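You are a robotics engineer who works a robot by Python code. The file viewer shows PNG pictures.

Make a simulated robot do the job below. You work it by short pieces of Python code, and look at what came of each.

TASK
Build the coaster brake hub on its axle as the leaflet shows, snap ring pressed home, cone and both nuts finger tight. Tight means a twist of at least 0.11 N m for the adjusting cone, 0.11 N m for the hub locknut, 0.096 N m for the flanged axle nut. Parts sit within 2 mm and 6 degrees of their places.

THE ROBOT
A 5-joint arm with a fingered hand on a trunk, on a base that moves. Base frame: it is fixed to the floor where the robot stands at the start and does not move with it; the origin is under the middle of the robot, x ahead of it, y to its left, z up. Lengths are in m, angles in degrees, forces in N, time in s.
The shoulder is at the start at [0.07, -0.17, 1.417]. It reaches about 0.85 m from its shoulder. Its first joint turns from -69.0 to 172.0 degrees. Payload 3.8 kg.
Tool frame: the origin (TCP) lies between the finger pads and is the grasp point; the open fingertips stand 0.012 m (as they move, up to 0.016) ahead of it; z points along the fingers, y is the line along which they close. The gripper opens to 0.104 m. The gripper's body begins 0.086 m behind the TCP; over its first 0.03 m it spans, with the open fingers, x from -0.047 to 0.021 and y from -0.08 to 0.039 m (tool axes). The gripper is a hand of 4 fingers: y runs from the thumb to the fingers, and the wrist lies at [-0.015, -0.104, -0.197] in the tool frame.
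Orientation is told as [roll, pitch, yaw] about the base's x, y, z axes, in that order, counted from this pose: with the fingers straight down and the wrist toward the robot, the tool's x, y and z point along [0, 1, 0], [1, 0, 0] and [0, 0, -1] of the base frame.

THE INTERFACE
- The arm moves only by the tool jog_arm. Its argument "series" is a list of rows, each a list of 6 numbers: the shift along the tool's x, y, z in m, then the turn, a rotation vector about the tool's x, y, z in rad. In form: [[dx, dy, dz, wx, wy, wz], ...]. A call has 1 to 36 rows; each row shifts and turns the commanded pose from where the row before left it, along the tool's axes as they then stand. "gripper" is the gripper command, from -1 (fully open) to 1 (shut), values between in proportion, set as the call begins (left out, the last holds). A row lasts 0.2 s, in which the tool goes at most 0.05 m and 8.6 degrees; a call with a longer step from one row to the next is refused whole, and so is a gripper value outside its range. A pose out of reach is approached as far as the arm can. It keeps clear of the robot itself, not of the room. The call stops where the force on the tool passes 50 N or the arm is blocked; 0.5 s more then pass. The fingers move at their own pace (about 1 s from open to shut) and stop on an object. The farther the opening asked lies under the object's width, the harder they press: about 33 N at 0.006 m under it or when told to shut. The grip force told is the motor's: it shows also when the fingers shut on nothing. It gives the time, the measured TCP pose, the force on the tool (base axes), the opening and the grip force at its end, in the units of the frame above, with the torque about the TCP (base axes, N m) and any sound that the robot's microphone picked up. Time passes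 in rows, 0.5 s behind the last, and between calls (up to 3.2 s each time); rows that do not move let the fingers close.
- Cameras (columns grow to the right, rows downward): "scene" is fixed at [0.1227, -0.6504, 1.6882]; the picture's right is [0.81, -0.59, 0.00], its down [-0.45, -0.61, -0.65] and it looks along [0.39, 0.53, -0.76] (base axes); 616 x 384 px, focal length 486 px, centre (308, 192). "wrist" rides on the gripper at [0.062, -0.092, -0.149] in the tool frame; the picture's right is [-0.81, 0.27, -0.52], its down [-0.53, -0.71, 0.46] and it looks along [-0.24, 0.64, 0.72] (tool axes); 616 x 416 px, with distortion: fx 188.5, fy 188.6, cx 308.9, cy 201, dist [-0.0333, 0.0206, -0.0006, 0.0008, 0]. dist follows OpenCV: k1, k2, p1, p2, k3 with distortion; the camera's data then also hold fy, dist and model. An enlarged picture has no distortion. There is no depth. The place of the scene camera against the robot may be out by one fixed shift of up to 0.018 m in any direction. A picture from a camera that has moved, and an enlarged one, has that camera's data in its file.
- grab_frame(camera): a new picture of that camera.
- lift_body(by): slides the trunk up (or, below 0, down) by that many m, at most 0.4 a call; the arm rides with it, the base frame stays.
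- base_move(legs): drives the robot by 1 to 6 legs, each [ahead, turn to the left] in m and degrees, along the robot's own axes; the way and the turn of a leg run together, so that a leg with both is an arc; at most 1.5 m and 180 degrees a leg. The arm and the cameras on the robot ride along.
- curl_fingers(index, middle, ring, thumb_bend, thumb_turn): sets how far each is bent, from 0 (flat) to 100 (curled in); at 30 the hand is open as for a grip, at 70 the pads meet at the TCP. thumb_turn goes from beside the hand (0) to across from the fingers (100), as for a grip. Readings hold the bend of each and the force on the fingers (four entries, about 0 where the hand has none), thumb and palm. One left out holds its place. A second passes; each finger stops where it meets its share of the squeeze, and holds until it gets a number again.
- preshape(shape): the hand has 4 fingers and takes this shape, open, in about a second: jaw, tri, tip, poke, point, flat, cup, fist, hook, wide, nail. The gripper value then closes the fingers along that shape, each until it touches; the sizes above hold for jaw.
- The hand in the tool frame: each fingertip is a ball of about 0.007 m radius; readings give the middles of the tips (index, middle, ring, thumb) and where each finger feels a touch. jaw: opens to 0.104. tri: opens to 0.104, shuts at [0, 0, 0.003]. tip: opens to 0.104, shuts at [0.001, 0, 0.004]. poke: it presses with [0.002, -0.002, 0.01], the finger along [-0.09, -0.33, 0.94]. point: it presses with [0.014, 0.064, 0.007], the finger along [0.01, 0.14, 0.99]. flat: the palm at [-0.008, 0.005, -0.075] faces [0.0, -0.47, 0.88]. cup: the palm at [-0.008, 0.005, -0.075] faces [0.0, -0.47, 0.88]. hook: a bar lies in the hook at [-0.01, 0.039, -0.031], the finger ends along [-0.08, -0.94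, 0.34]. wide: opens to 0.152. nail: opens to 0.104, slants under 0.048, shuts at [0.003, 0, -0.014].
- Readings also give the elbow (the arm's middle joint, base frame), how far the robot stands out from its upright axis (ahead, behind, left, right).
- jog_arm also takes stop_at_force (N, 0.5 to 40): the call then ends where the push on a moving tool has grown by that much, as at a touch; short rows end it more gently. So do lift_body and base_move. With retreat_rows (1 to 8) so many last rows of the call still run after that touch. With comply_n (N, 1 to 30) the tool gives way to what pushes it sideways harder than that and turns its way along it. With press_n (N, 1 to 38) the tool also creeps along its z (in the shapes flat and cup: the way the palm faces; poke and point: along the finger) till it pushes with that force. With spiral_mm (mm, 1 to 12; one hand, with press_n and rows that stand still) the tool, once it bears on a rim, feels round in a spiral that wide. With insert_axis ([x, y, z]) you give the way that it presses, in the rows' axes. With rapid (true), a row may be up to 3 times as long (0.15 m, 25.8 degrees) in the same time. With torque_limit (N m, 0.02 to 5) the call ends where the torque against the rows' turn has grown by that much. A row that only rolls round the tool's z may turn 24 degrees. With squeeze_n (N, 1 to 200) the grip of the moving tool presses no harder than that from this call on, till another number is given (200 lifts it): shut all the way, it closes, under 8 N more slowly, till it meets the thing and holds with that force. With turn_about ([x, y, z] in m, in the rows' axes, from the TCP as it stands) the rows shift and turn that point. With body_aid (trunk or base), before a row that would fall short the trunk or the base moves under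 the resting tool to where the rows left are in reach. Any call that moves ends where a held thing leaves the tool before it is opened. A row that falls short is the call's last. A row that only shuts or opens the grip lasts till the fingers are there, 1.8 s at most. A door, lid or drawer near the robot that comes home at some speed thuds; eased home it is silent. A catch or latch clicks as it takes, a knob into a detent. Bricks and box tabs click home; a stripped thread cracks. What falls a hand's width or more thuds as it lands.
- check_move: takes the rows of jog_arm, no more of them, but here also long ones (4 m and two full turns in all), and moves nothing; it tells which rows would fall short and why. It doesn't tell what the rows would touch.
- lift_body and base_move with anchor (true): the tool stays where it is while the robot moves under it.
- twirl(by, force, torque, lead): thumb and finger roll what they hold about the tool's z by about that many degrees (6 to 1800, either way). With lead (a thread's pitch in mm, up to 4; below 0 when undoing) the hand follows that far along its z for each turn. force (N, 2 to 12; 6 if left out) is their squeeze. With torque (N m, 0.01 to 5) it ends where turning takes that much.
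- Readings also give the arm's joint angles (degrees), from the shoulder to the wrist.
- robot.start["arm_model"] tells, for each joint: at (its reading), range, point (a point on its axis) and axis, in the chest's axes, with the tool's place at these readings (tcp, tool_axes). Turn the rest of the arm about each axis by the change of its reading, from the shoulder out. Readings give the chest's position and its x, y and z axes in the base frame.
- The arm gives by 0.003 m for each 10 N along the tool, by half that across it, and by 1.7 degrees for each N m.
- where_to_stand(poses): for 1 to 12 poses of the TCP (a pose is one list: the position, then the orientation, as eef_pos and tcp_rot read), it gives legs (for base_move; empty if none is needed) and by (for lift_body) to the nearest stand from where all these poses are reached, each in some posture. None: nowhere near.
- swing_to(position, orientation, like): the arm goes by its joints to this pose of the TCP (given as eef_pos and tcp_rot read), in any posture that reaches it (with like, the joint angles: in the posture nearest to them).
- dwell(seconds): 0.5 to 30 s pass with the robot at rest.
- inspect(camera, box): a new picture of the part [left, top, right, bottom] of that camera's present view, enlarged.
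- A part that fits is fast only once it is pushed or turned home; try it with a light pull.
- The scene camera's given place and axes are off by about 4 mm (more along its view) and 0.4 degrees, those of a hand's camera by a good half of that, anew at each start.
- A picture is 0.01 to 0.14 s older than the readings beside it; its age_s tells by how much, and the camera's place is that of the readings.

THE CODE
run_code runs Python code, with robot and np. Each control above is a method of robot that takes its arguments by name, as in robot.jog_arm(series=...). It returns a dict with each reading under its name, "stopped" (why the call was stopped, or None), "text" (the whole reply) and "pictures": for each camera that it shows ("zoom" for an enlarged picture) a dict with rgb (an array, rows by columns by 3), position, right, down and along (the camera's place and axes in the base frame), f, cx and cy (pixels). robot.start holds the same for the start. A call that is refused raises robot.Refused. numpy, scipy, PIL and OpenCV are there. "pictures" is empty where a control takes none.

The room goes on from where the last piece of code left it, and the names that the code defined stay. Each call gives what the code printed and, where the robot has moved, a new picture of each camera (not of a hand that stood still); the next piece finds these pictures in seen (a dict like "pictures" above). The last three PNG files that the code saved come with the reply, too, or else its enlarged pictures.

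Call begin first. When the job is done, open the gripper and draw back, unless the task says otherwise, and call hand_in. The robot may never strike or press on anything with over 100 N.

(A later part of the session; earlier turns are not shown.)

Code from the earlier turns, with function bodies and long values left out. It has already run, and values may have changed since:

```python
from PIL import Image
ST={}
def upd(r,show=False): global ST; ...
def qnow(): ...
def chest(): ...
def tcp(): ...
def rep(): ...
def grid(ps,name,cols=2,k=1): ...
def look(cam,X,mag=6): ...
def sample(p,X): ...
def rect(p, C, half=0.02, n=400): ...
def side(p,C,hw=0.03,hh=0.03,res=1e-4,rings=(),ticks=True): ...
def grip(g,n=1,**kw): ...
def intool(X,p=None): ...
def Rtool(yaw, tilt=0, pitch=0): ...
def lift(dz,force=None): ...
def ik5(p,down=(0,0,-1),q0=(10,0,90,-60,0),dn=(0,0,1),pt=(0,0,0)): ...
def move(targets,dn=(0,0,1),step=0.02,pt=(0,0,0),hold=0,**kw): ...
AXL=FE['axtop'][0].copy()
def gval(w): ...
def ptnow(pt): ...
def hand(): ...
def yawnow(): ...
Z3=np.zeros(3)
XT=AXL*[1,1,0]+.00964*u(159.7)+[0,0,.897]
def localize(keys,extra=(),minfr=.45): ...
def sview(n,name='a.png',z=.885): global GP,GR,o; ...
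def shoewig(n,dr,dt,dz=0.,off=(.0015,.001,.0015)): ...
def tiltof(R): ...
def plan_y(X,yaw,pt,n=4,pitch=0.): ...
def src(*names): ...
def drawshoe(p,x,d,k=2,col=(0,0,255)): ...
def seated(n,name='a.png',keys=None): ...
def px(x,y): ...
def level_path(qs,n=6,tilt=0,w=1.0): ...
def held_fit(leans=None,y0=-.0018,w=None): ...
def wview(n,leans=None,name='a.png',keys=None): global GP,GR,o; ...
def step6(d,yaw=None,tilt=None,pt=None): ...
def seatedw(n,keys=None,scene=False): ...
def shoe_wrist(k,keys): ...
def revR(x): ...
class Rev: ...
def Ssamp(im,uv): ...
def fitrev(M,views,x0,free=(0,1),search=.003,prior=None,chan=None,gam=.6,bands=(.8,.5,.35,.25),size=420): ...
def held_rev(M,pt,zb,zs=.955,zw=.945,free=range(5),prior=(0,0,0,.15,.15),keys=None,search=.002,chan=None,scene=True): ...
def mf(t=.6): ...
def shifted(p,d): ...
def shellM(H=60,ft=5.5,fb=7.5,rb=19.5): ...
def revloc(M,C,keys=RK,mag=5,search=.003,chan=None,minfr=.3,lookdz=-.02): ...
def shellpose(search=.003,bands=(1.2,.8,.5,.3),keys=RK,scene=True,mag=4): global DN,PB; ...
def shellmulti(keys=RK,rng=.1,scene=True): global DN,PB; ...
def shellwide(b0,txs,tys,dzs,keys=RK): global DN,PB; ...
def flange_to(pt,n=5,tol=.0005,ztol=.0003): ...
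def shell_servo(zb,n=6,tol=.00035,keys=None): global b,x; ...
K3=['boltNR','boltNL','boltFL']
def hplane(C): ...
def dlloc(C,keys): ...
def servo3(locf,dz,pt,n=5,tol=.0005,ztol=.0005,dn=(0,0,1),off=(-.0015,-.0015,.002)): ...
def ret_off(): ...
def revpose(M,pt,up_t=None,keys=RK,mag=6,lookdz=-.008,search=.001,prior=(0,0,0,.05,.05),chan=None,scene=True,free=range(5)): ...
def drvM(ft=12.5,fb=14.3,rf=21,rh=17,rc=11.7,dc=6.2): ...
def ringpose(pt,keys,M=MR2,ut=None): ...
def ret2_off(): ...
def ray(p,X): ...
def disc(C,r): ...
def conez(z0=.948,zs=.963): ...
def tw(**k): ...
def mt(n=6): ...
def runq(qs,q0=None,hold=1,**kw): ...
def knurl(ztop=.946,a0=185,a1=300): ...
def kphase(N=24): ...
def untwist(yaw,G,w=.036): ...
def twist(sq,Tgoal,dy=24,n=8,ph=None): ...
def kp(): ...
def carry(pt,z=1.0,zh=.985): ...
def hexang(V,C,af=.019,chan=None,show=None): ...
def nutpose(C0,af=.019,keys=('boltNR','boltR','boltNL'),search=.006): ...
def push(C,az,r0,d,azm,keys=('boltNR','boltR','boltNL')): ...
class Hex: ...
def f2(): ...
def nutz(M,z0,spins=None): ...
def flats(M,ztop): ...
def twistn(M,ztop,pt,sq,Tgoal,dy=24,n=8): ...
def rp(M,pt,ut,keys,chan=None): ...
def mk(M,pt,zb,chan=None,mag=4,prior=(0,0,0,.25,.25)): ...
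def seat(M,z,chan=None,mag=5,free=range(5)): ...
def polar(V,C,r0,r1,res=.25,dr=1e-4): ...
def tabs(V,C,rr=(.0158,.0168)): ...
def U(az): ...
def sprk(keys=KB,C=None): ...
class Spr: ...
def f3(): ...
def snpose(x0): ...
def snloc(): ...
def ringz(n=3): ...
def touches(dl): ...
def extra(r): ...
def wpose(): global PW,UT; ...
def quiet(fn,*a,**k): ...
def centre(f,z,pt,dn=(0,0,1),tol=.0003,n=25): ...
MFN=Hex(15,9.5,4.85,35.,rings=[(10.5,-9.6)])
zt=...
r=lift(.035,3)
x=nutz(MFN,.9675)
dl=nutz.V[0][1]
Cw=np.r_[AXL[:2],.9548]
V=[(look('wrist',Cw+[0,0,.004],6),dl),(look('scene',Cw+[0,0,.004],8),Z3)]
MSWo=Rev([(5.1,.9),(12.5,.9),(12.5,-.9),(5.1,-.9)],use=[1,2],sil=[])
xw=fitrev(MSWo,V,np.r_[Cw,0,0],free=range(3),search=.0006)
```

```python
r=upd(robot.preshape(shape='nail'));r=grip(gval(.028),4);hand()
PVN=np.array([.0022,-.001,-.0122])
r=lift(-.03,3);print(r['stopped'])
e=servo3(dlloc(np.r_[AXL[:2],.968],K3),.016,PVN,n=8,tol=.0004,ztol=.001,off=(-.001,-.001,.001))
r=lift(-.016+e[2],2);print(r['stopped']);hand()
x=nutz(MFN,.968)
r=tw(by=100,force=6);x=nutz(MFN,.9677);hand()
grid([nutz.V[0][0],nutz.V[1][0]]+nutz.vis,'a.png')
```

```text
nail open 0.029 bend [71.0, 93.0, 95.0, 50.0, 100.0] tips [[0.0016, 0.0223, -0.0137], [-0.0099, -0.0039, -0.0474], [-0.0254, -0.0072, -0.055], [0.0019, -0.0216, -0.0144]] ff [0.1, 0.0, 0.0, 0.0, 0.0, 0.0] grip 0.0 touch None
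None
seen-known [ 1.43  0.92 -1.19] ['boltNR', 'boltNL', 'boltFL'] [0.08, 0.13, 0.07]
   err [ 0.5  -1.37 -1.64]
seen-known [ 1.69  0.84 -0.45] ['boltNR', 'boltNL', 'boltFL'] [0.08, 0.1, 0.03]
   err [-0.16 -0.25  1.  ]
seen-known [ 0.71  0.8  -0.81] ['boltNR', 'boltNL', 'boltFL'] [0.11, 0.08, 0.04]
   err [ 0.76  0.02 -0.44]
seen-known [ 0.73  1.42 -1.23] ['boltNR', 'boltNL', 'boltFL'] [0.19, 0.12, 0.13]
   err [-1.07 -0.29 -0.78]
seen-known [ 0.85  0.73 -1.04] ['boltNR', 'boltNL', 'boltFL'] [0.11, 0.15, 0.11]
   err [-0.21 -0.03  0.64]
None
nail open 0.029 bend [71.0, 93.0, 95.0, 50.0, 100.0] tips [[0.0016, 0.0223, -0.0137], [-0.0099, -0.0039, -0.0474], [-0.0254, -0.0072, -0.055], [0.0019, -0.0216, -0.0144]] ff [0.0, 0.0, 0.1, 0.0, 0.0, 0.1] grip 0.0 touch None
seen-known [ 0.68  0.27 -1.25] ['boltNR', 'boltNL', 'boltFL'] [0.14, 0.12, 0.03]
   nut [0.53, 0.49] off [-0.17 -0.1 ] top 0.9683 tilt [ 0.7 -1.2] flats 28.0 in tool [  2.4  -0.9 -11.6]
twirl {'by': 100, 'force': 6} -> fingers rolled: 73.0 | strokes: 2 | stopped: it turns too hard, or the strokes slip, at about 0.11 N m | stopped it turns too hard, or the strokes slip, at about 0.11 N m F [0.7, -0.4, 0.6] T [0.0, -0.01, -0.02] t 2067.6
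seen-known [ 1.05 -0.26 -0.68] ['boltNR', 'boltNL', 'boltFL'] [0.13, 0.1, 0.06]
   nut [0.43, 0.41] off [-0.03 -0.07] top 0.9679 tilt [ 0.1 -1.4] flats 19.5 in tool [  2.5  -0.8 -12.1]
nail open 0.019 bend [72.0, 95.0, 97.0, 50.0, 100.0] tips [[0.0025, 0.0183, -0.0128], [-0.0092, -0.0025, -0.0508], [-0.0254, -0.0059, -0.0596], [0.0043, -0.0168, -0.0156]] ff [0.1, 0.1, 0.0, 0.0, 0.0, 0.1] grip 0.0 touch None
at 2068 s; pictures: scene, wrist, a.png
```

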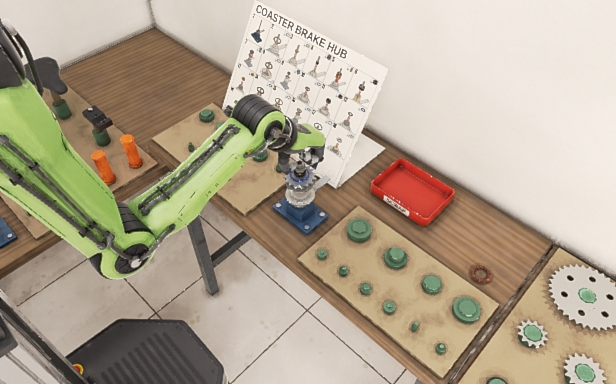

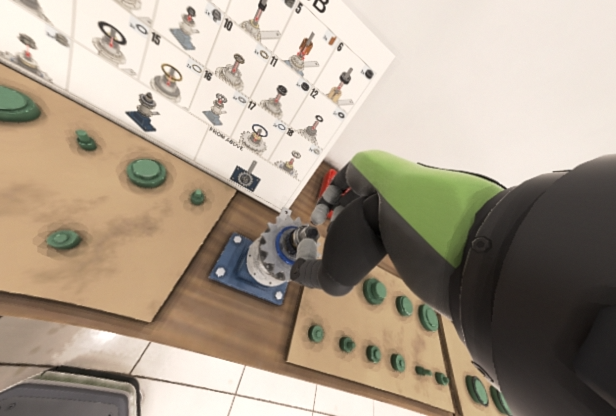

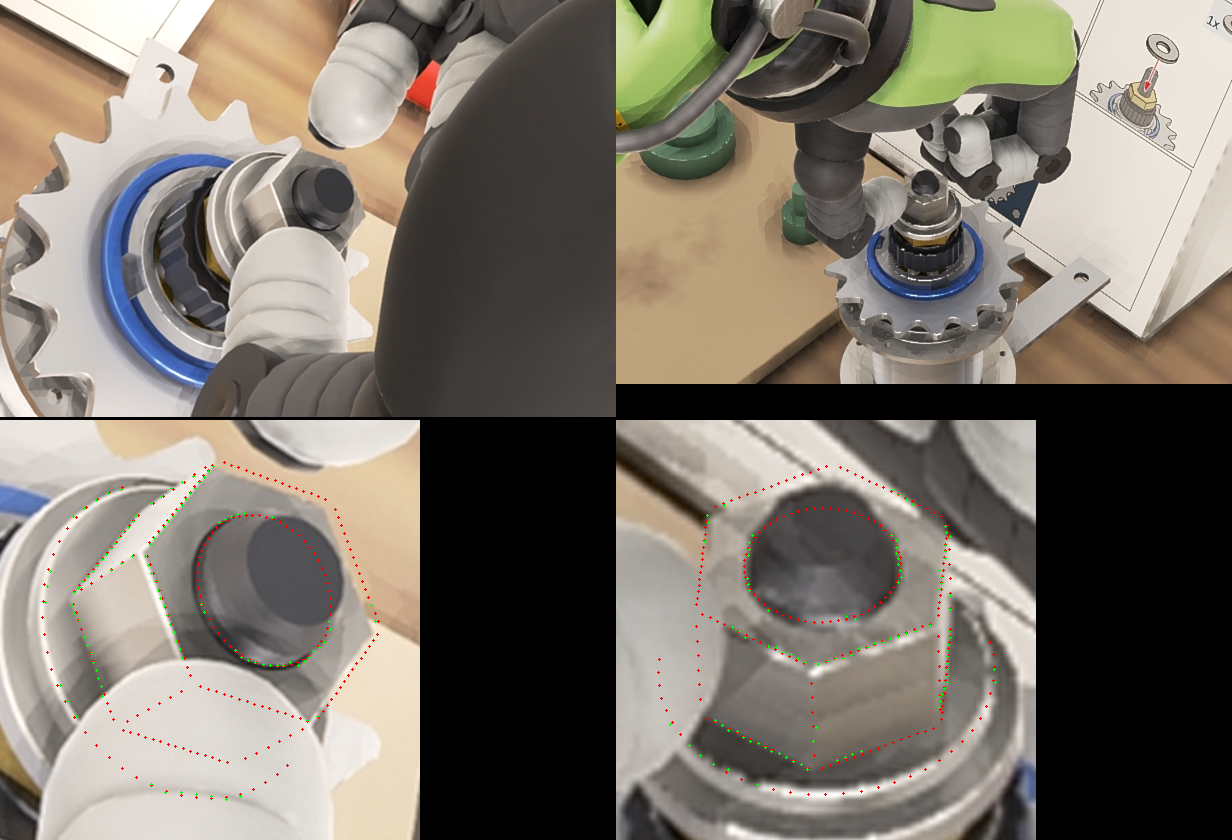

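```python
PV=np.array([.0022,-.001,-.009])
r=grip(gval(.026),3)
Xc=np.r_[AXL[:2],.9679-.0032]
dl=localize(K3)
r=runq(plan_y(Xc+dl,19.5,PV,5));rep()
for i in range(6):
    dl=localize(K3);e=Xc+dl-ptnow(PV);print('err',(e*1e3).round(2))
    if np.linalg.norm(e)<.0007: break
    r=runq(plan_y(ptnow(PV)+.8*e,19.5,PV,1))
Tm=twistn(MFN,.9679,PV,15,.135,dy=20,n=8);print(Tm)
```

```text
seen-known [ 0.94 -0.16 -0.8 ] ['boltNR', 'boltNL', 'boltFL'] [0.13, 0.18, 0.11]
  end q [  5.3  -0.2 103.8 -71.2 -15.1] tilt -9.0
t 2070.0 tcp [ 0.524  -0.0945  0.9549] [-9.1 -0.1 19.5] eef [ 0.5241 -0.0946  0.9553] q [  5.1  -0.2 103.9 -70.9 -15.1] F [0.9, 0.1, 0.6] open 0.026 grip 0.1 
seen-known [ 0.32 -0.26 -1.11] ['boltNR', 'boltNL', 'boltFL'] [0.05, 0.1, 0.05]
err [-0.19  0.49  0.15]
nail open 0.0084 bend [74.0, 100.0, 100.0, 50.0, 100.0] tips [[0.0078, 0.0108, -0.0133], [-0.0076, -0.004, -0.0572], [-0.0249, -0.0065, -0.0637], [0.0029, -0.0137, -0.0147]] ff [13.6, 0.0, 0.0, 0.0, 12.8, 0.1] grip 14.8 touch [[0.0073, 0.0063, -0.0079], None, None, [0.0006, -0.009, -0.009]]
T [ 0.025  0.005 -0.09 ] F [ 1.91 -0.35  2.85] flats 19.0
  end q [  4.8   1.4 104.  -71.6  10.1] tilt 4.7
0 yaw 17.1 T [ 0.06   0.032 -0.008] F [ 1.8  -3.06  2.53] flats 16.0 tips [[7.8, 10.8, -13.3], [3.4, -13.8, -15.2]] [14.8, 0.0, 0.0, 0.0, 14.9, 0.0] 14.9
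1 yaw 14.5 T [0.02  0.015 0.015] F [ 0.61 -2.66  2.72] flats 18.0 tips [[7.8, 10.8, -13.3], [3.4, -13.8, -15.2]] [14.6, 0.0, 0.0, 0.0, 15.9, 0.0] 15.1
2 yaw 12.2 T [ 0.045 -0.005  0.042] F [ 0.44 -3.19  2.79] flats 16.5 tips [[7.8, 10.8, -13.3], [3.4, -13.8, -15.2]] [14.5, 0.1, 0.0, 0.1, 16.2, 0.0] 15.3
3 yaw 9.9 T [0.04 0.   0.08] F [ 0.44 -3.79  2.87] flats 17.0 tips [[7.8, 10.8, -13.3], [2.7, -14.6, -14.9]] [14.8, 0.0, 0.0, 0.0, 16.7, 0.0] 14.8
4 yaw 7.1 T [ 0.033 -0.001  0.073] F [ 1.64 -2.49  2.66] flats 17.5 tips [[7.8, 10.8, -13.3], [3.7, -13.4, -14.9]] [15.6, 0.0, 0.1, 0.0, 15.5, 0.0] 15.1
5 yaw 4.6 T [-0.067  0.013  0.029] F [4.38 7.67 1.37] flats 21.5 tips [[4.2, 7.7, -13.2], [10.3, -4.7, -17.5]] [20.1, 0.0, 0.0, 0.1, 12.2, 0.0] 15.1
6 yaw 2.0 T [-0.169  0.041 -0.027] F [ 7.79 17.65 -0.08] flats 22.0 tips [[4.2, 7.7, -13.2], [8.5, -4.5, -18.7]] [18.1, 0.0, 0.1, 0.0, 12.6, 0.0] 14.9
0.08
at 2097 s; pictures: scene, wrist, 5413_zoom.png, 5422_zoom.png, 5431_zoom.png
```

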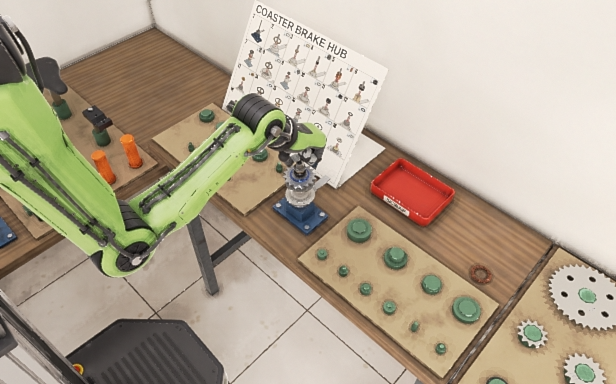

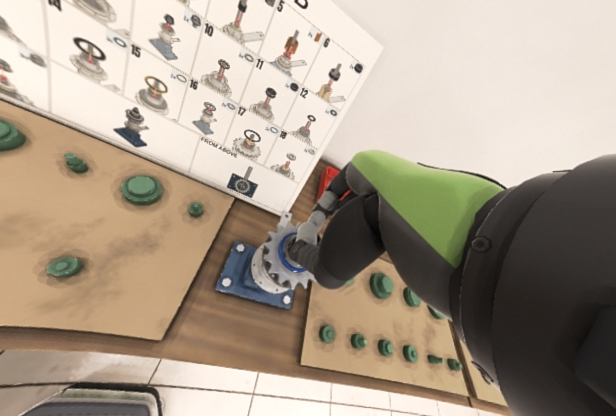

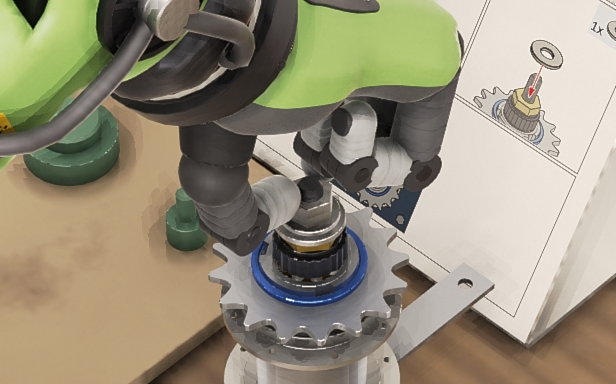

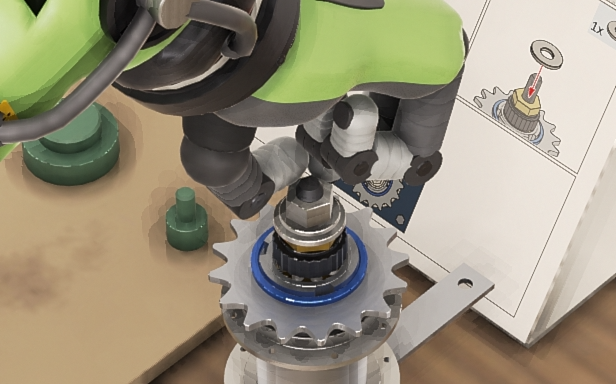

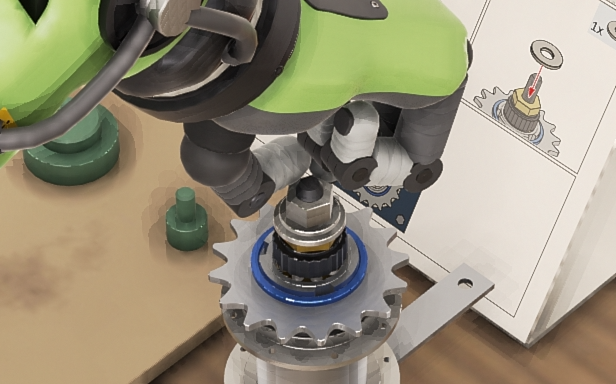

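```python
X=ptnow(PV)
r=runq(plan_y(X+[.002,.006,0],yawnow(),PV,2));print(r['stopped'],mf())
r=grip(gval(.030),4);hand();print(mf())
r=lift(.03,3);print(r['stopped']);r=move([np.r_[AXL[:2],.998]],pt=PV,hold=1);rep()
x=nutz(MFN,.968);print(ringz(1))
grid([nutz.V[0][0],nutz.V[1][0]]+nutz.vis,'a.png')
```

```text
end q [  5.9   0.3 102.9 -71.5   6.8] tilt 3.6
None [7.18 3.78 2.1 ]
nail open 0.0315 bend [70.0, 93.0, 95.0, 50.0, 100.0] tips [[0.0025, 0.022, -0.0146], [-0.0077, -0.004, -0.0465], [-0.0248, -0.0073, -0.0557], [0.0025, -0.0234, -0.0152]] ff [0.0, 0.1, 0.0, 0.0, 0.0, 0.0] grip 0.0 touch None
[-0.01  0.16  0.19]
None
t 2104.4 tcp [ 0.5226 -0.0922  0.99  ] [0.1 0.  6. ] eef [ 0.5232 -0.0938  0.9897] q [  5.5   0.9 104.7 -73.2   1.7] F [0.2, 0.3, 0.4] open 0.0315 grip 0.2 
seen-known [-0.07  1.33 -1.37] ['boltNR', 'boltNL', 'boltFL'] [0.13, 0.13, 0.02]
   nut [0.58, 0.46] off [ 0.04 -0.15] top 0.9681 tilt [ 0.8 -0.4] flats 18.5 in tool [ 2.7 -1.  23.2]
seen-known [-0.08  1.34 -1.34] ['boltNR', 'boltNL', 'boltFL'] [0.13, 0.12, 0.02]
   sprocket [0.4, 0.4] 0.9306 ring [0.35, 0.42] [-0.35  0.01] 0.93296 [ 0.6 -1.1] over 2.36
[ 0.521  -0.0907  0.933   0.0102 -0.0193]
at 2104 s; pictures: scene, wrist, a.png
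```

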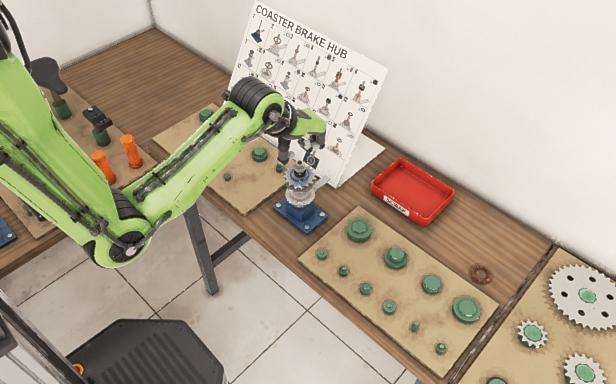

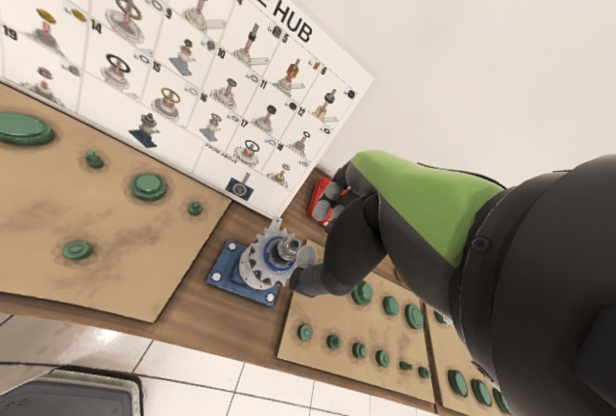

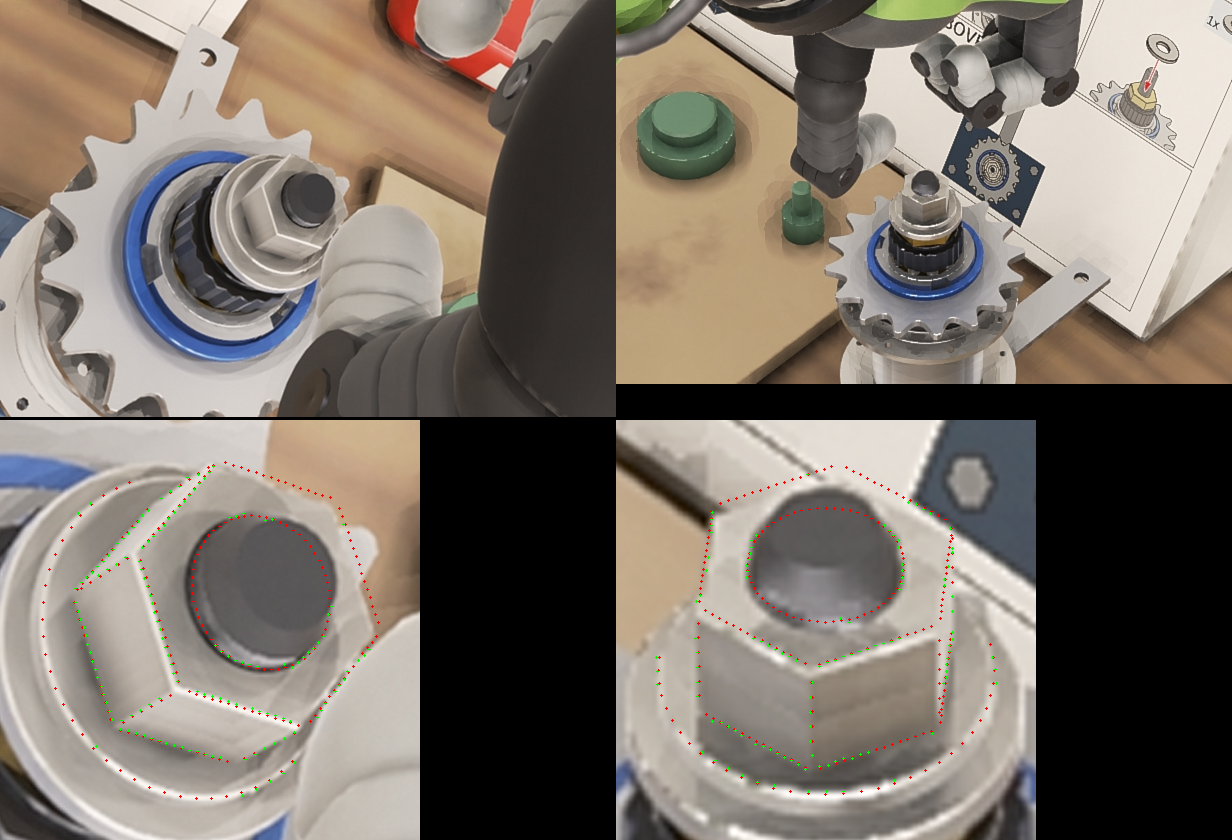

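```python
r=grip(gval(.026),3);hand()
PVN=np.array([.0025,-.001,-.0128])
e=servo3(dlloc(np.r_[AXL[:2],.968],K3),.016,PVN,n=10,tol=.0004,ztol=.001,off=(-.001,-.001,.001))
r=lift(-.016+e[2],2);print(r['stopped']);hand()
x=nutz(MFN,.968)
r=tw(by=35,force=8);x=nutz(MFN,.968);hand()
grid([nutz.V[0][0],nutz.V[1][0]]+nutz.vis,'a.png')
```

```text
nail open 0.0248 bend [71.0, 93.0, 95.0, 50.0, 100.0] tips [[0.0024, 0.0206, -0.0127], [-0.01, -0.0039, -0.0462], [-0.0249, -0.0065, -0.0553], [0.002, -0.0211, -0.0147]] ff [0.0, 0.1, 0.0, 0.0, 0.0, 0.0] grip 0.0 touch None
seen-known [ 0.14  1.31 -0.93] ['boltNR', 'boltNL', 'boltFL'] [0.23, 0.16, 0.09]
   err [  0.02   0.35 -19.7 ]
seen-known [-0.13  1.26 -1.19] ['boltNR', 'boltNL', 'boltFL'] [0.08, 0.06, 0.05]
   err [ 0.39 -0.94  1.22]
seen-known [-0.61  1.99 -1.71] ['boltNR', 'boltNL', 'boltFL'] [0.11, 0.11, 0.01]
   err [-0.17  0.55 -1.05]
seen-known [-0.02  0.91 -1.43] ['boltNR', 'boltNL', 'boltFL'] [0.11, 0.08, 0.03]
   err [0.12 0.44 0.23]
seen-known [-0.66  1.57 -1.6 ] ['boltNR', 'boltNL', 'boltFL'] [0.09, 0.13, 0.1]
   err [-0.72  0.09  0.77]
seen-known [-1.02  1.71 -1.84] ['boltNR', 'boltNL', 'boltFL'] [0.16, 0.16, 0.07]
   err [-0.42  0.21  0.14]
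seen-known [ 0.4   1.26 -1.14] ['boltNR', 'boltNL', 'boltFL'] [0.12, 0.14, 0.07]
   err [ 0.64 -0.22 -0.99]
seen-known [-0.6   1.33 -1.68] ['boltNR', 'boltNL', 'boltFL'] [0.11, 0.12, 0.01]
   err [-0.59 -0.05  0.06]
seen-known [-0.32  1.63 -1.42] ['boltNR', 'boltNL', 'boltFL'] [0.17, 0.14, 0.07]
   err [0.41 0.3  0.35]
seen-known [-0.4   1.49 -1.3 ] ['boltNR', 'boltNL', 'boltFL'] [0.17, 0.18, 0.1]
   err [-0.29  0.05  0.04]
None
nail open 0.0249 bend [71.0, 93.0, 95.0, 50.0, 100.0] tips [[0.0024, 0.0206, -0.0127], [-0.01, -0.0039, -0.0462], [-0.0249, -0.0065, -0.0553], [0.002, -0.0211, -0.0147]] ff [0.0, 0.0, 0.0, 0.0, 0.0, 0.1] grip 0.1 touch None
seen-known [ 0.67 -0.44 -1.31] ['boltNR', 'boltNL', 'boltFL'] [0.1, 0.09, 0.03]
   nut [0.51, 0.49] off [ 0.05 -0.11] top 0.968 tilt [ 0.4 -0.7] flats 17.0 in tool [  2.5  -1.5 -12.6]
twirl {'by': 35, 'force': 8} -> fingers rolled: 36.0 | strokes: 3 | stopped None F [0.1, 0.3, -0.1] T [0.0, 0.02, -0.01] t 2123.2
seen-known [ 1.14 -0.64 -1.14] ['boltNR', 'boltNL', 'boltFL'] [0.13, 0.08, 0.05]
   nut [0.45, 0.36] off [ 0.06 -0.05] top 0.9679 tilt [ 0.3 -1. ] flats 14.5 in tool [  2.3  -1.1 -13. ]
nail open 0.0173 bend [72.0, 95.0, 97.0, 50.0, 100.0] tips [[0.0094, 0.0161, -0.013], [-0.0088, -0.003, -0.0508], [-0.0252, -0.0046, -0.0587], [-0.0027, -0.016, -0.0157]] ff [0.1, 0.0, 0.0, 0.1, 0.0, 0.0] grip 0.0 touch None
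at 2123 s; pictures: scene, wrist, a.png
```

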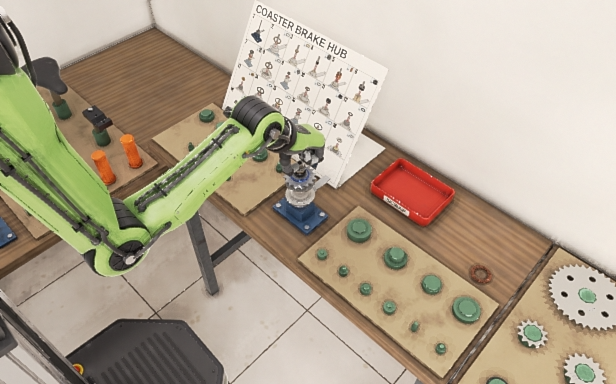

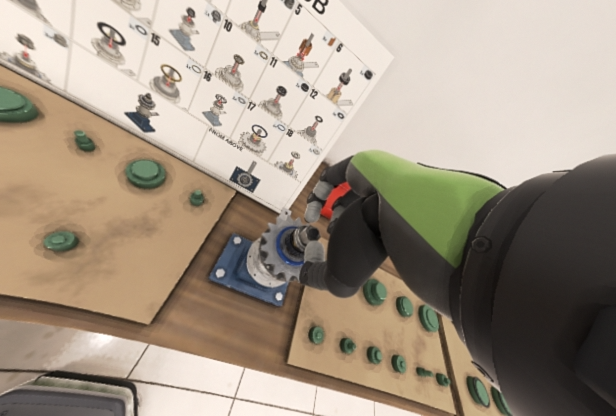

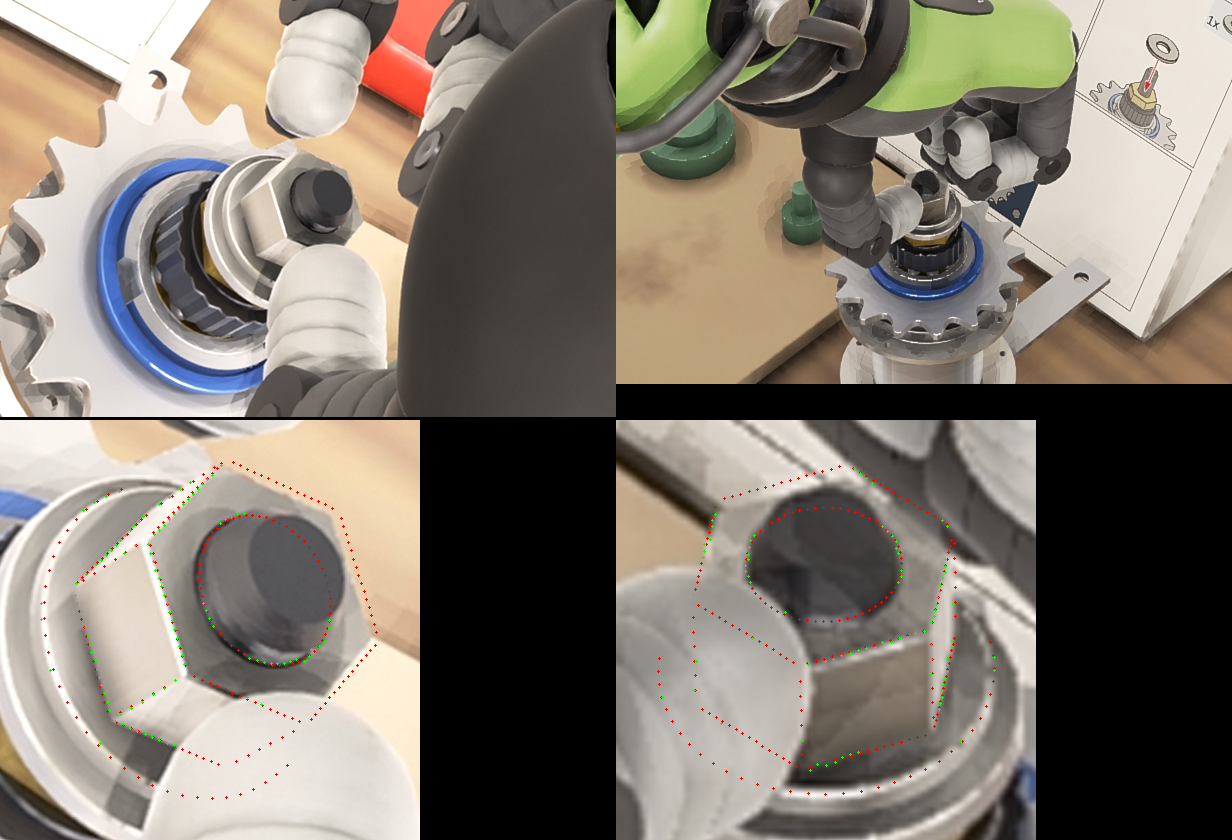

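```python
r=grip(gval(.028),4);hand()
PV=np.array([.0025,-.001,-.009]);Xc=np.r_[AXL[:2],.9679-.0038]
dl=localize(K3);YW=16.
r=runq(plan_y(Xc+dl,YW,PV,4));rep()
for i in range(10):
    dl=quiet(localize,K3);e=Xc+dl-ptnow(PV);et=tcp()[1].T@e;print('err tool',(et*1e3).round(2))
    if abs(et[0])<.0003 and np.linalg.norm(e)<.0008: break
    r=runq(quiet(plan_y,ptnow(PV)+.7*e,YW,PV,1))
r=grip(1,5,squeeze_n=6);hand();print(mt(4))
r=grip(1,3,squeeze_n=10);hand();print(mt(4))
r=grip(1,3,squeeze_n=13);hand();print(mt(4))
w=look('wrist',Xc,6);s=look('scene',Xc,8);grid([w,s],'a.png')
```

```text
nail open 0.0276 bend [71.0, 93.0, 95.0, 50.0, 100.0] tips [[0.0029, 0.0207, -0.0141], [-0.0093, -0.0042, -0.0463], [-0.0252, -0.0077, -0.0563], [0.0018, -0.0224, -0.015]] ff [0.0, 0.2, 0.0, 0.0, 0.0, 0.1] grip 0.0 touch None
seen-known [ 1.64 -0.59 -0.59] ['boltNR', 'boltNL', 'boltFL'] [0.08, 0.09, 0.03]
  end q [  5.    0.1 101.4 -68.9 -10.7] tilt -6.6
t 2125.7 tcp [ 0.5247 -0.0947  0.9546] [-6.5  0.2 15.9] eef [ 0.5245 -0.0949  0.9534] q [  5.1   0.1 101.3 -69.1 -10.6] F [0.4, -0.7, -0.2] open 0.0276 grip 0.0 
err tool [-0.03  0.21 -0.38]
nail open 0.0097 bend [74.0, 100.0, 100.0, 50.0, 100.0] tips [[0.0032, 0.0117, -0.0132], [-0.0079, -0.0045, -0.0569], [-0.0246, -0.0052, -0.0647], [0.0028, -0.0138, -0.0145]] ff [7.4, 0.0, 0.0, 0.0, 5.3, 0.0] grip 6.6 touch [[0.0009, 0.0068, -0.0082], None, None, [0.0012, -0.0079, -0.0104]]
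(array([ 0.0125,  0.0125, -0.0125]), array([2.21  , 0.0775, 1.8625]))
nail open 0.0098 bend [74.0, 100.0, 100.0, 50.0, 100.0] tips [[0.0043, 0.012, -0.0129], [-0.008, -0.0017, -0.0588], [-0.0246, -0.0052, -0.0647], [0.0028, -0.0138, -0.0145]] ff [10.2, 0.0, 0.0, 0.0, 8.0, 0.1] grip 10.2 touch [[0.0012, 0.0072, -0.0087], None, None, [-0.0007, -0.0081, -0.0085]]
(array([-0.0125,  0.0075, -0.025 ]), array([2.3575, 0.36  , 1.6125]))
nail open 0.0098 bend [74.0, 100.0, 100.0, 50.0, 100.0] tips [[0.0043, 0.012, -0.0129], [-0.008, -0.0017, -0.0588], [-0.0246, -0.0052, -0.0647], [0.0028, -0.0138, -0.0145]] ff [12.1, 0.1, 0.0, 0.0, 9.9, 0.0] grip 12.4 touch [[0.0005, 0.0078, -0.0085], None, None, [-0.0002, -0.0078, -0.009]]
(array([ 0.035 ,  0.0225, -0.055 ]), array([2.2925, 0.155 , 1.6375]))
at 2136 s; pictures: scene, wrist, a.png
```

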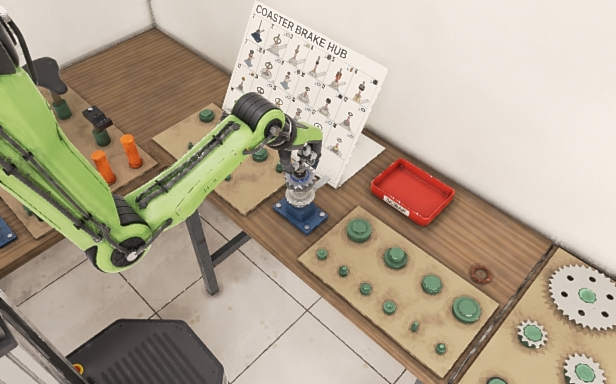

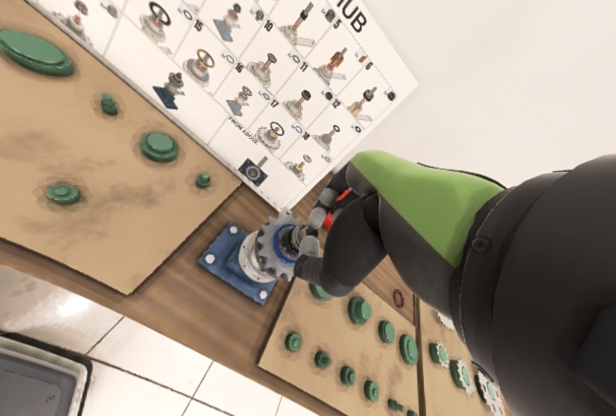

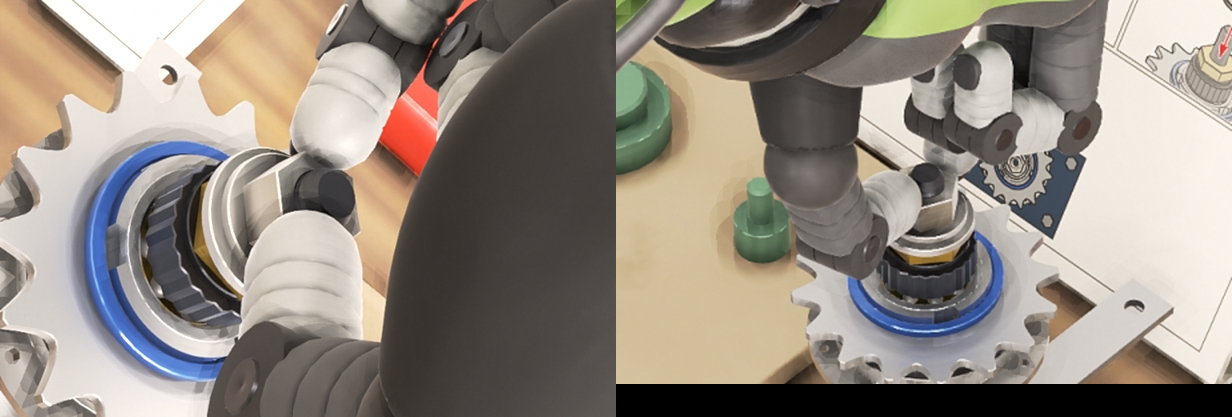

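```python
def twist2(y0,n,Tgoal,dy=2.):
    global XT
    q_=qnow();Tm=-1;y=y0
    for i in range(n):
        y-=dy;c,Rc=chest()
        q,e=ik5(Rc.T@(XT-c),Rc.T@Rtool(y,0,0)[:,1],q_,(0,1,0),PV)
        r=runq([q],q0=q_,hold=1);q_=q;T,F=mt(3 if Tm<.07 else 8);R=tcp()[1];Ft=R.T@F
        Tn=T[2]+np.cross(tcp()[0]-ptnow(PV),F)[2];Tm=max(Tm,Tn)
        tp=np.array(ST['fingertips'])[[0,3]]*1e3
        print(i,'yaw',round(yawnow(),1),'Tz',round(Tn,3),'Ftool',Ft.round(1),'flats',flats(MFN,.968),'tips',tp.round(1).tolist(),ST['finger forces'][0],ST['finger forces'][4])
        XT=XT+R[:,0]*np.clip(Ft[0]*.00025,-.0005,.0005)
        if Tn>Tgoal or np.linalg.norm(F)>7 or r['stopped'] or Tn<Tm-.045 or tp[0,1]-tp[1,1]<21: break
    return y
XT=ptnow(PV);yy=twist2(yawnow(),12,.135)
```

```text
0 yaw 14.2 Tz -0.01 Ftool [-0.2  4.  -0.9] flats 17.5 tips [[4.3, 12.0, -12.9], [2.1, -14.2, -15.2]] 13.3 9.3
1 yaw 12.2 Tz -0.0 Ftool [-1.3  1.4 -3. ] flats 16.5 tips [[4.3, 12.0, -12.9], [2.1, -14.2, -15.2]] 12.8 11.9
2 yaw 10.3 Tz 0.083 Ftool [ 3.6  3.2 -1.3] flats 15.0 tips [[2.7, 11.9, -12.6], [3.5, -13.4, -15.0]] 14.1 10.7
3 yaw 8.4 Tz 0.098 Ftool [-3.   3.9 -1.2] flats 15.5 tips [[2.7, 11.9, -12.6], [3.5, -13.4, -15.0]] 13.5 10.3
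4 yaw 6.4 Tz 0.084 Ftool [-0.6  2.9 -1.1] flats 11.5 tips [[2.7, 11.9, -12.6], [2.0, -14.7, -15.1]] 13.4 10.9
5 yaw 4.4 Tz 0.085 Ftool [ 0.7  2.2 -0.7] flats 16.0 tips [[2.7, 11.9, -12.6], [2.0, -14.7, -15.1]] 12.7 11.5
6 yaw 2.5 Tz 0.103 Ftool [ 0.6  4.2 -1.5] flats 13.0 tips [[2.7, 11.9, -12.6], [2.0, -14.7, -15.1]] 13.9 10.8
7 yaw 0.4 Tz 0.113 Ftool [-1.2  3.  -2.1] flats 16.0 tips [[2.7, 11.9, -12.6], [2.0, -14.6, -15.6]] 13.9 12.1
8 yaw -1.6 Tz 0.119 Ftool [-1.6  2.2 -1.1] flats 17.5 tips [[2.7, 11.9, -12.6], [2.7, -14.2, -14.5]] 11.7 11.3
9 yaw -3.5 Tz 0.118 Ftool [-3.9  0.4 -3.1] flats 49.0 tips [[2.7, 11.9, -12.6], [2.7, -14.2, -14.5]] 12.6 13.7
10 yaw -5.8 Tz 0.124 Ftool [-0.8  1.4 -4. ] flats 35.0 tips [[2.7, 11.9, -12.6], [3.7, -13.6, -15.0]] 14.5 14.1
11 yaw -7.6 Tz 0.116 Ftool [ 0.5  0.2 -2.7] flats 12.0 tips [[2.7, 11.9, -12.6], [3.0, -14.9, -15.1]] 13.3 14.2
at 2183 s; pictures: scene, wrist, 5613_zoom.png, 5623_zoom.png, 5633_zoom.png
```

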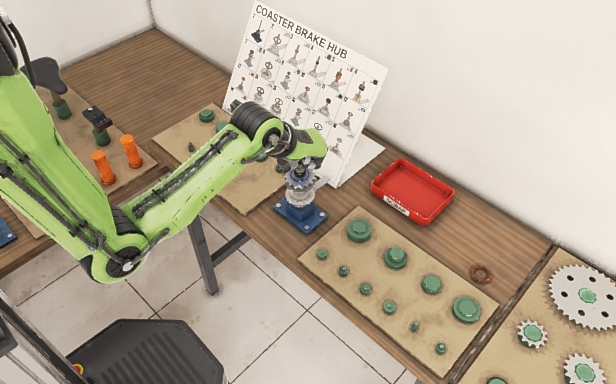

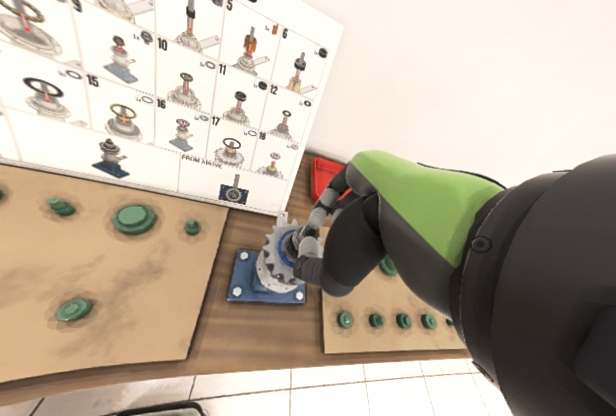

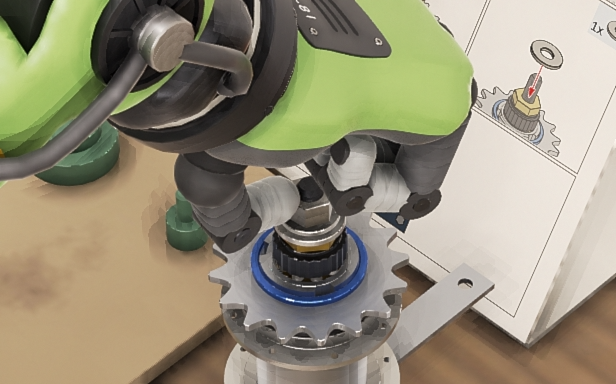

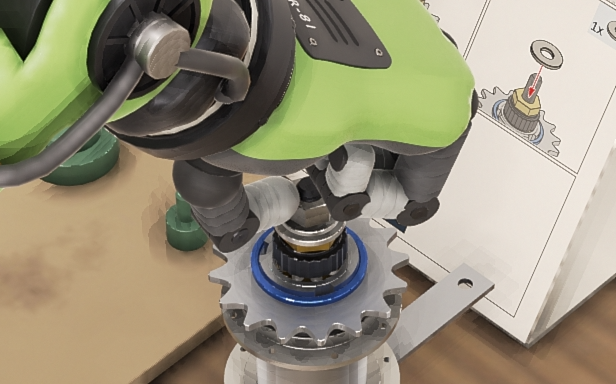

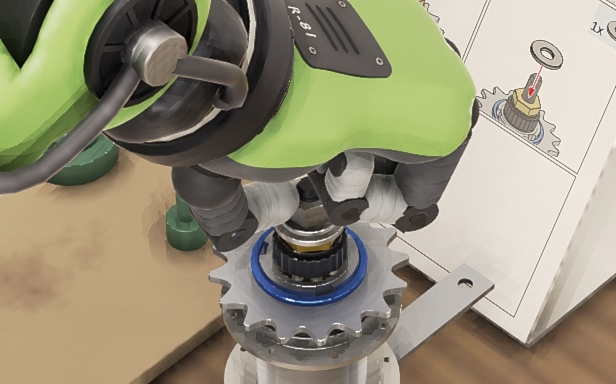

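```python
T,F=mt(16);print(T,F,T[2]+np.cross(tcp()[0]-ptnow(PV),F)[2]);hand()
dl=localize(K3);C=np.r_[AXL[:2],.968];w=look('wrist',C,8);s=look('scene',C,10)
print(hexang([(w,dl)],C,.015),hexang([(s,Z3)],C,.015))
grid([w,s,rect(shifted(w,dl),C,.015),rect(s,C,.015)],'a.png')
```

```text
[0.0037 0.0075 0.1044] [0.2575 0.5225 2.9094] 0.10513440131889472
nail open 0.0098 bend [74.0, 100.0, 100.0, 50.0, 100.0] tips [[0.0027, 0.0119, -0.0126], [-0.008, -0.0017, -0.0588], [-0.0246, -0.0052, -0.0647], [0.0028, -0.0157, -0.0154]] ff [14.2, 0.0, 0.1, 0.0, 15.0, 0.1] grip 13.2 touch [[0.0015, 0.008, -0.0079], None, None, [0.0044, -0.0101, -0.0089]]
seen-known [ 0.38  1.37 -1.3 ] ['boltNR', 'boltNL', 'boltFL'] [0.04, 0.08, 0.05]
(16.5, np.float64(14.2), 1.21) (16.0, np.float64(15.4), 1.17)
at 2191 s; pictures: scene, wrist, a.png
```

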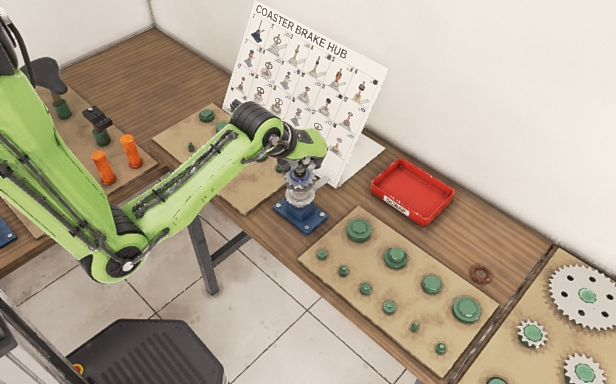

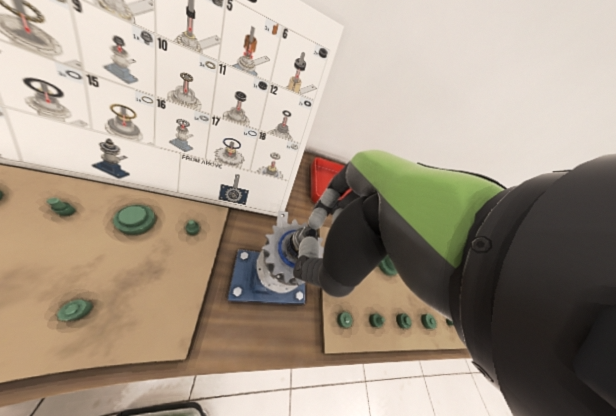

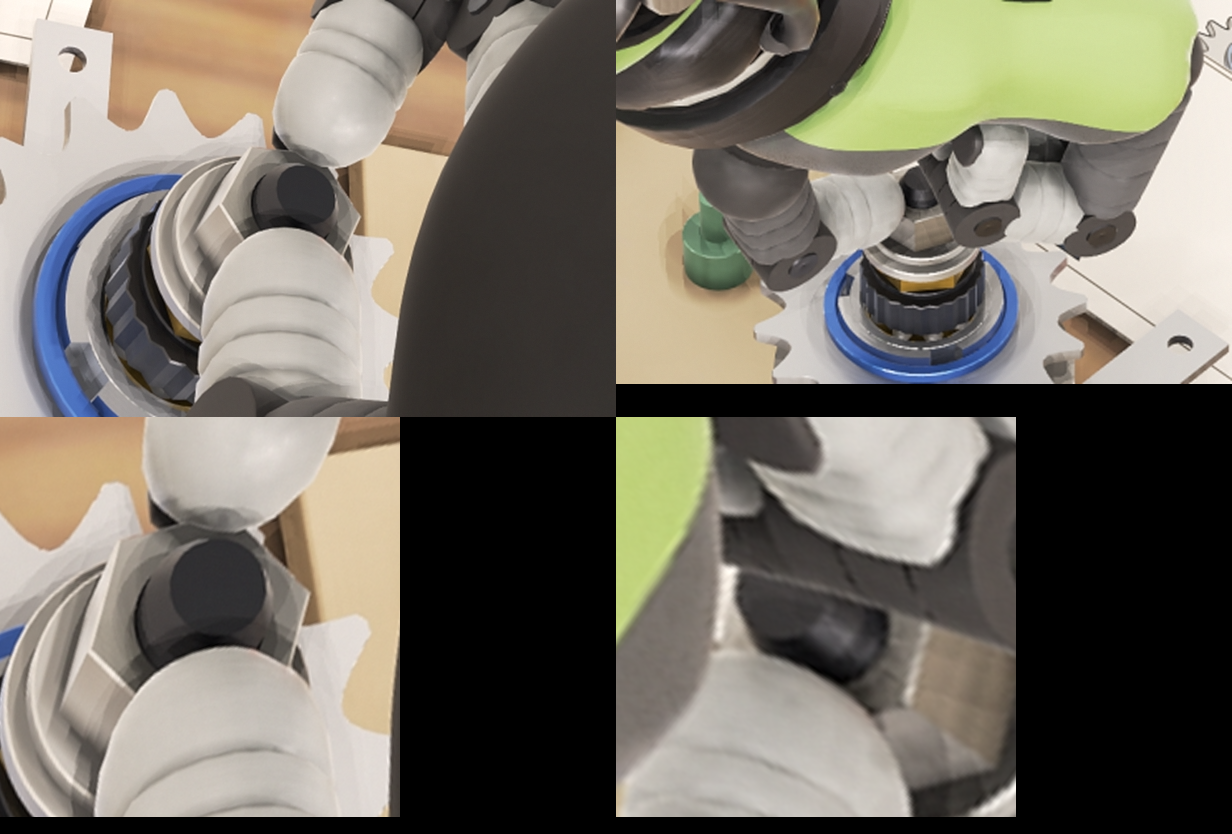

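```python
r=grip(gval(.030),4);hand();print('zero',mt(14))
r=lift(.03,3);print(r['stopped']);r=move([np.r_[AXL[:2],.998]],pt=PV,hold=1);rep()
x=nutz(MFN,.968)
fr=robot.grab_frame(camera='wrist')['pictures']['wrist']
Image.fromarray(np.asarray(fr['rgb']).astype(np.uint8)).save('b.png')
a=robot.inspect(camera='wrist',box=[115,105,175,146])['pictures']['zoom']
b=robot.inspect(camera='wrist',box=[5,55,85,109])['pictures']['zoom']
grid([a,b],'a.png',k=1.3)
```

```text
nail open 0.0302 bend [70.0, 93.0, 95.0, 50.0, 100.0] tips [[0.0022, 0.022, -0.0142], [-0.0078, -0.0042, -0.0474], [-0.0251, -0.0071, -0.0558], [0.0023, -0.0227, -0.0148]] ff [0.0, 0.0, 0.0, 0.0, 0.1, 0.0] grip 0.0 touch None
zero (array([ 0.0036,  0.0071, -0.0007]), array([-0.035 , -0.04  ,  0.0643]))
None
t 2203.7 tcp [ 0.5227 -0.0934  0.989 ] [0.1 0.2 6.1] eef [ 0.5231 -0.0927  0.9892] q [  5.2   0.9 102.7 -71.1   1.6] F [0.1, -0.1, 0.0] open 0.0302 grip 0.1 
seen-known [-0.17 -0.19 -1.11] ['boltNR', 'boltNL', 'boltFL'] [0.22, 0.19, 0.13]
   nut [0.53, 0.35] off [ 0.08 -0.09] top 0.9674 tilt [ 0.8 -1.3] flats 17.0 in tool [ 2.5 -1.1 22.7]
at 2204 s; pictures: scene, wrist, b.png, a.png
```

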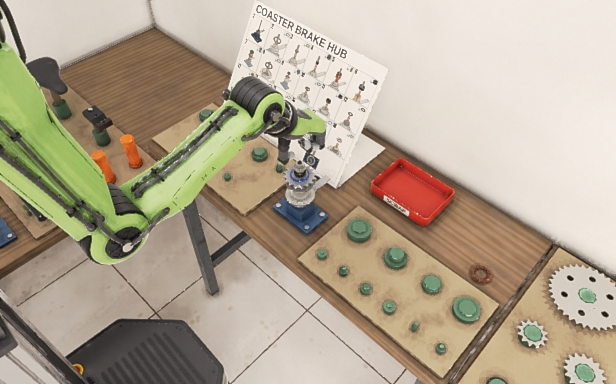

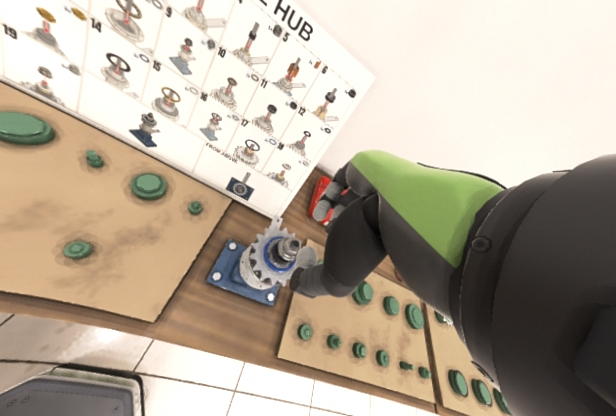

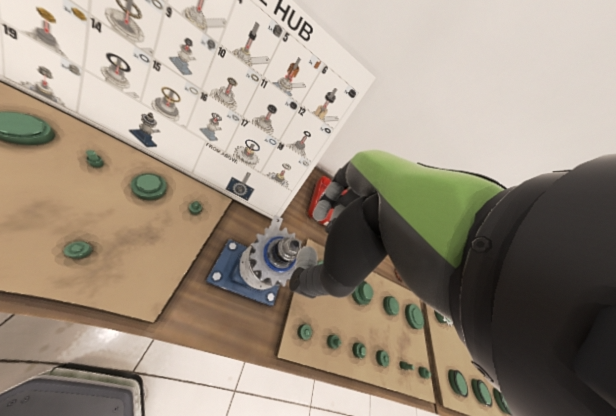

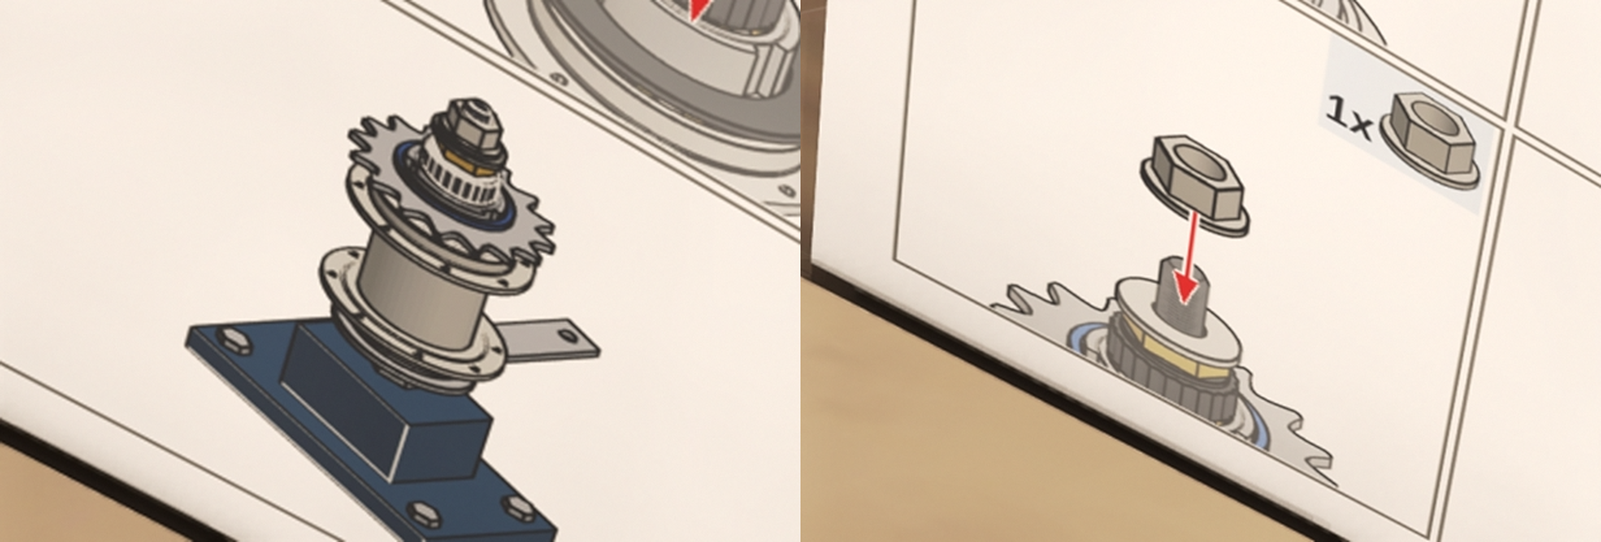

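```python
Lp=np.array([.5625,.3334,.808]);Ln=np.array([.9845*.878,.1756*.878,-.479]);Ln/=np.linalg.norm(Ln)
Le=np.cross(Ln,[0,0,1.]);Le/=np.linalg.norm(Le);Lu=np.cross(Le,Ln)
if Le[1]>0: Le=-Le
if Lu[2]<0: Lu=-Lu
p=a;d=np.array(p['along'])+np.array(p['right'])*(362-p['cx'])/p['f']+np.array(p['down'])*(110-p['cy'])/p['f'];o0=np.array(p['position'])
Xl=o0+d*((Lp-o0)@Ln)/(d@Ln);print(Xl)
w=look('wrist',Xl,12);s=look('scene',Xl,12)
def flat(p,C,half,n=700):
    g=(np.arange(n)+.5)/n*2*half-half
    X=C+g[None,:,None]*Le-g[:,None,None]*Lu
    return np.clip(sample(p,X),0,255).astype(np.uint8)
grid([flat(w,Xl,.02),flat(s,Xl,.02)],'a.png')
```

```text
[0.6172 0.1808 0.8577]
at 2204 s; pictures: a.png
```

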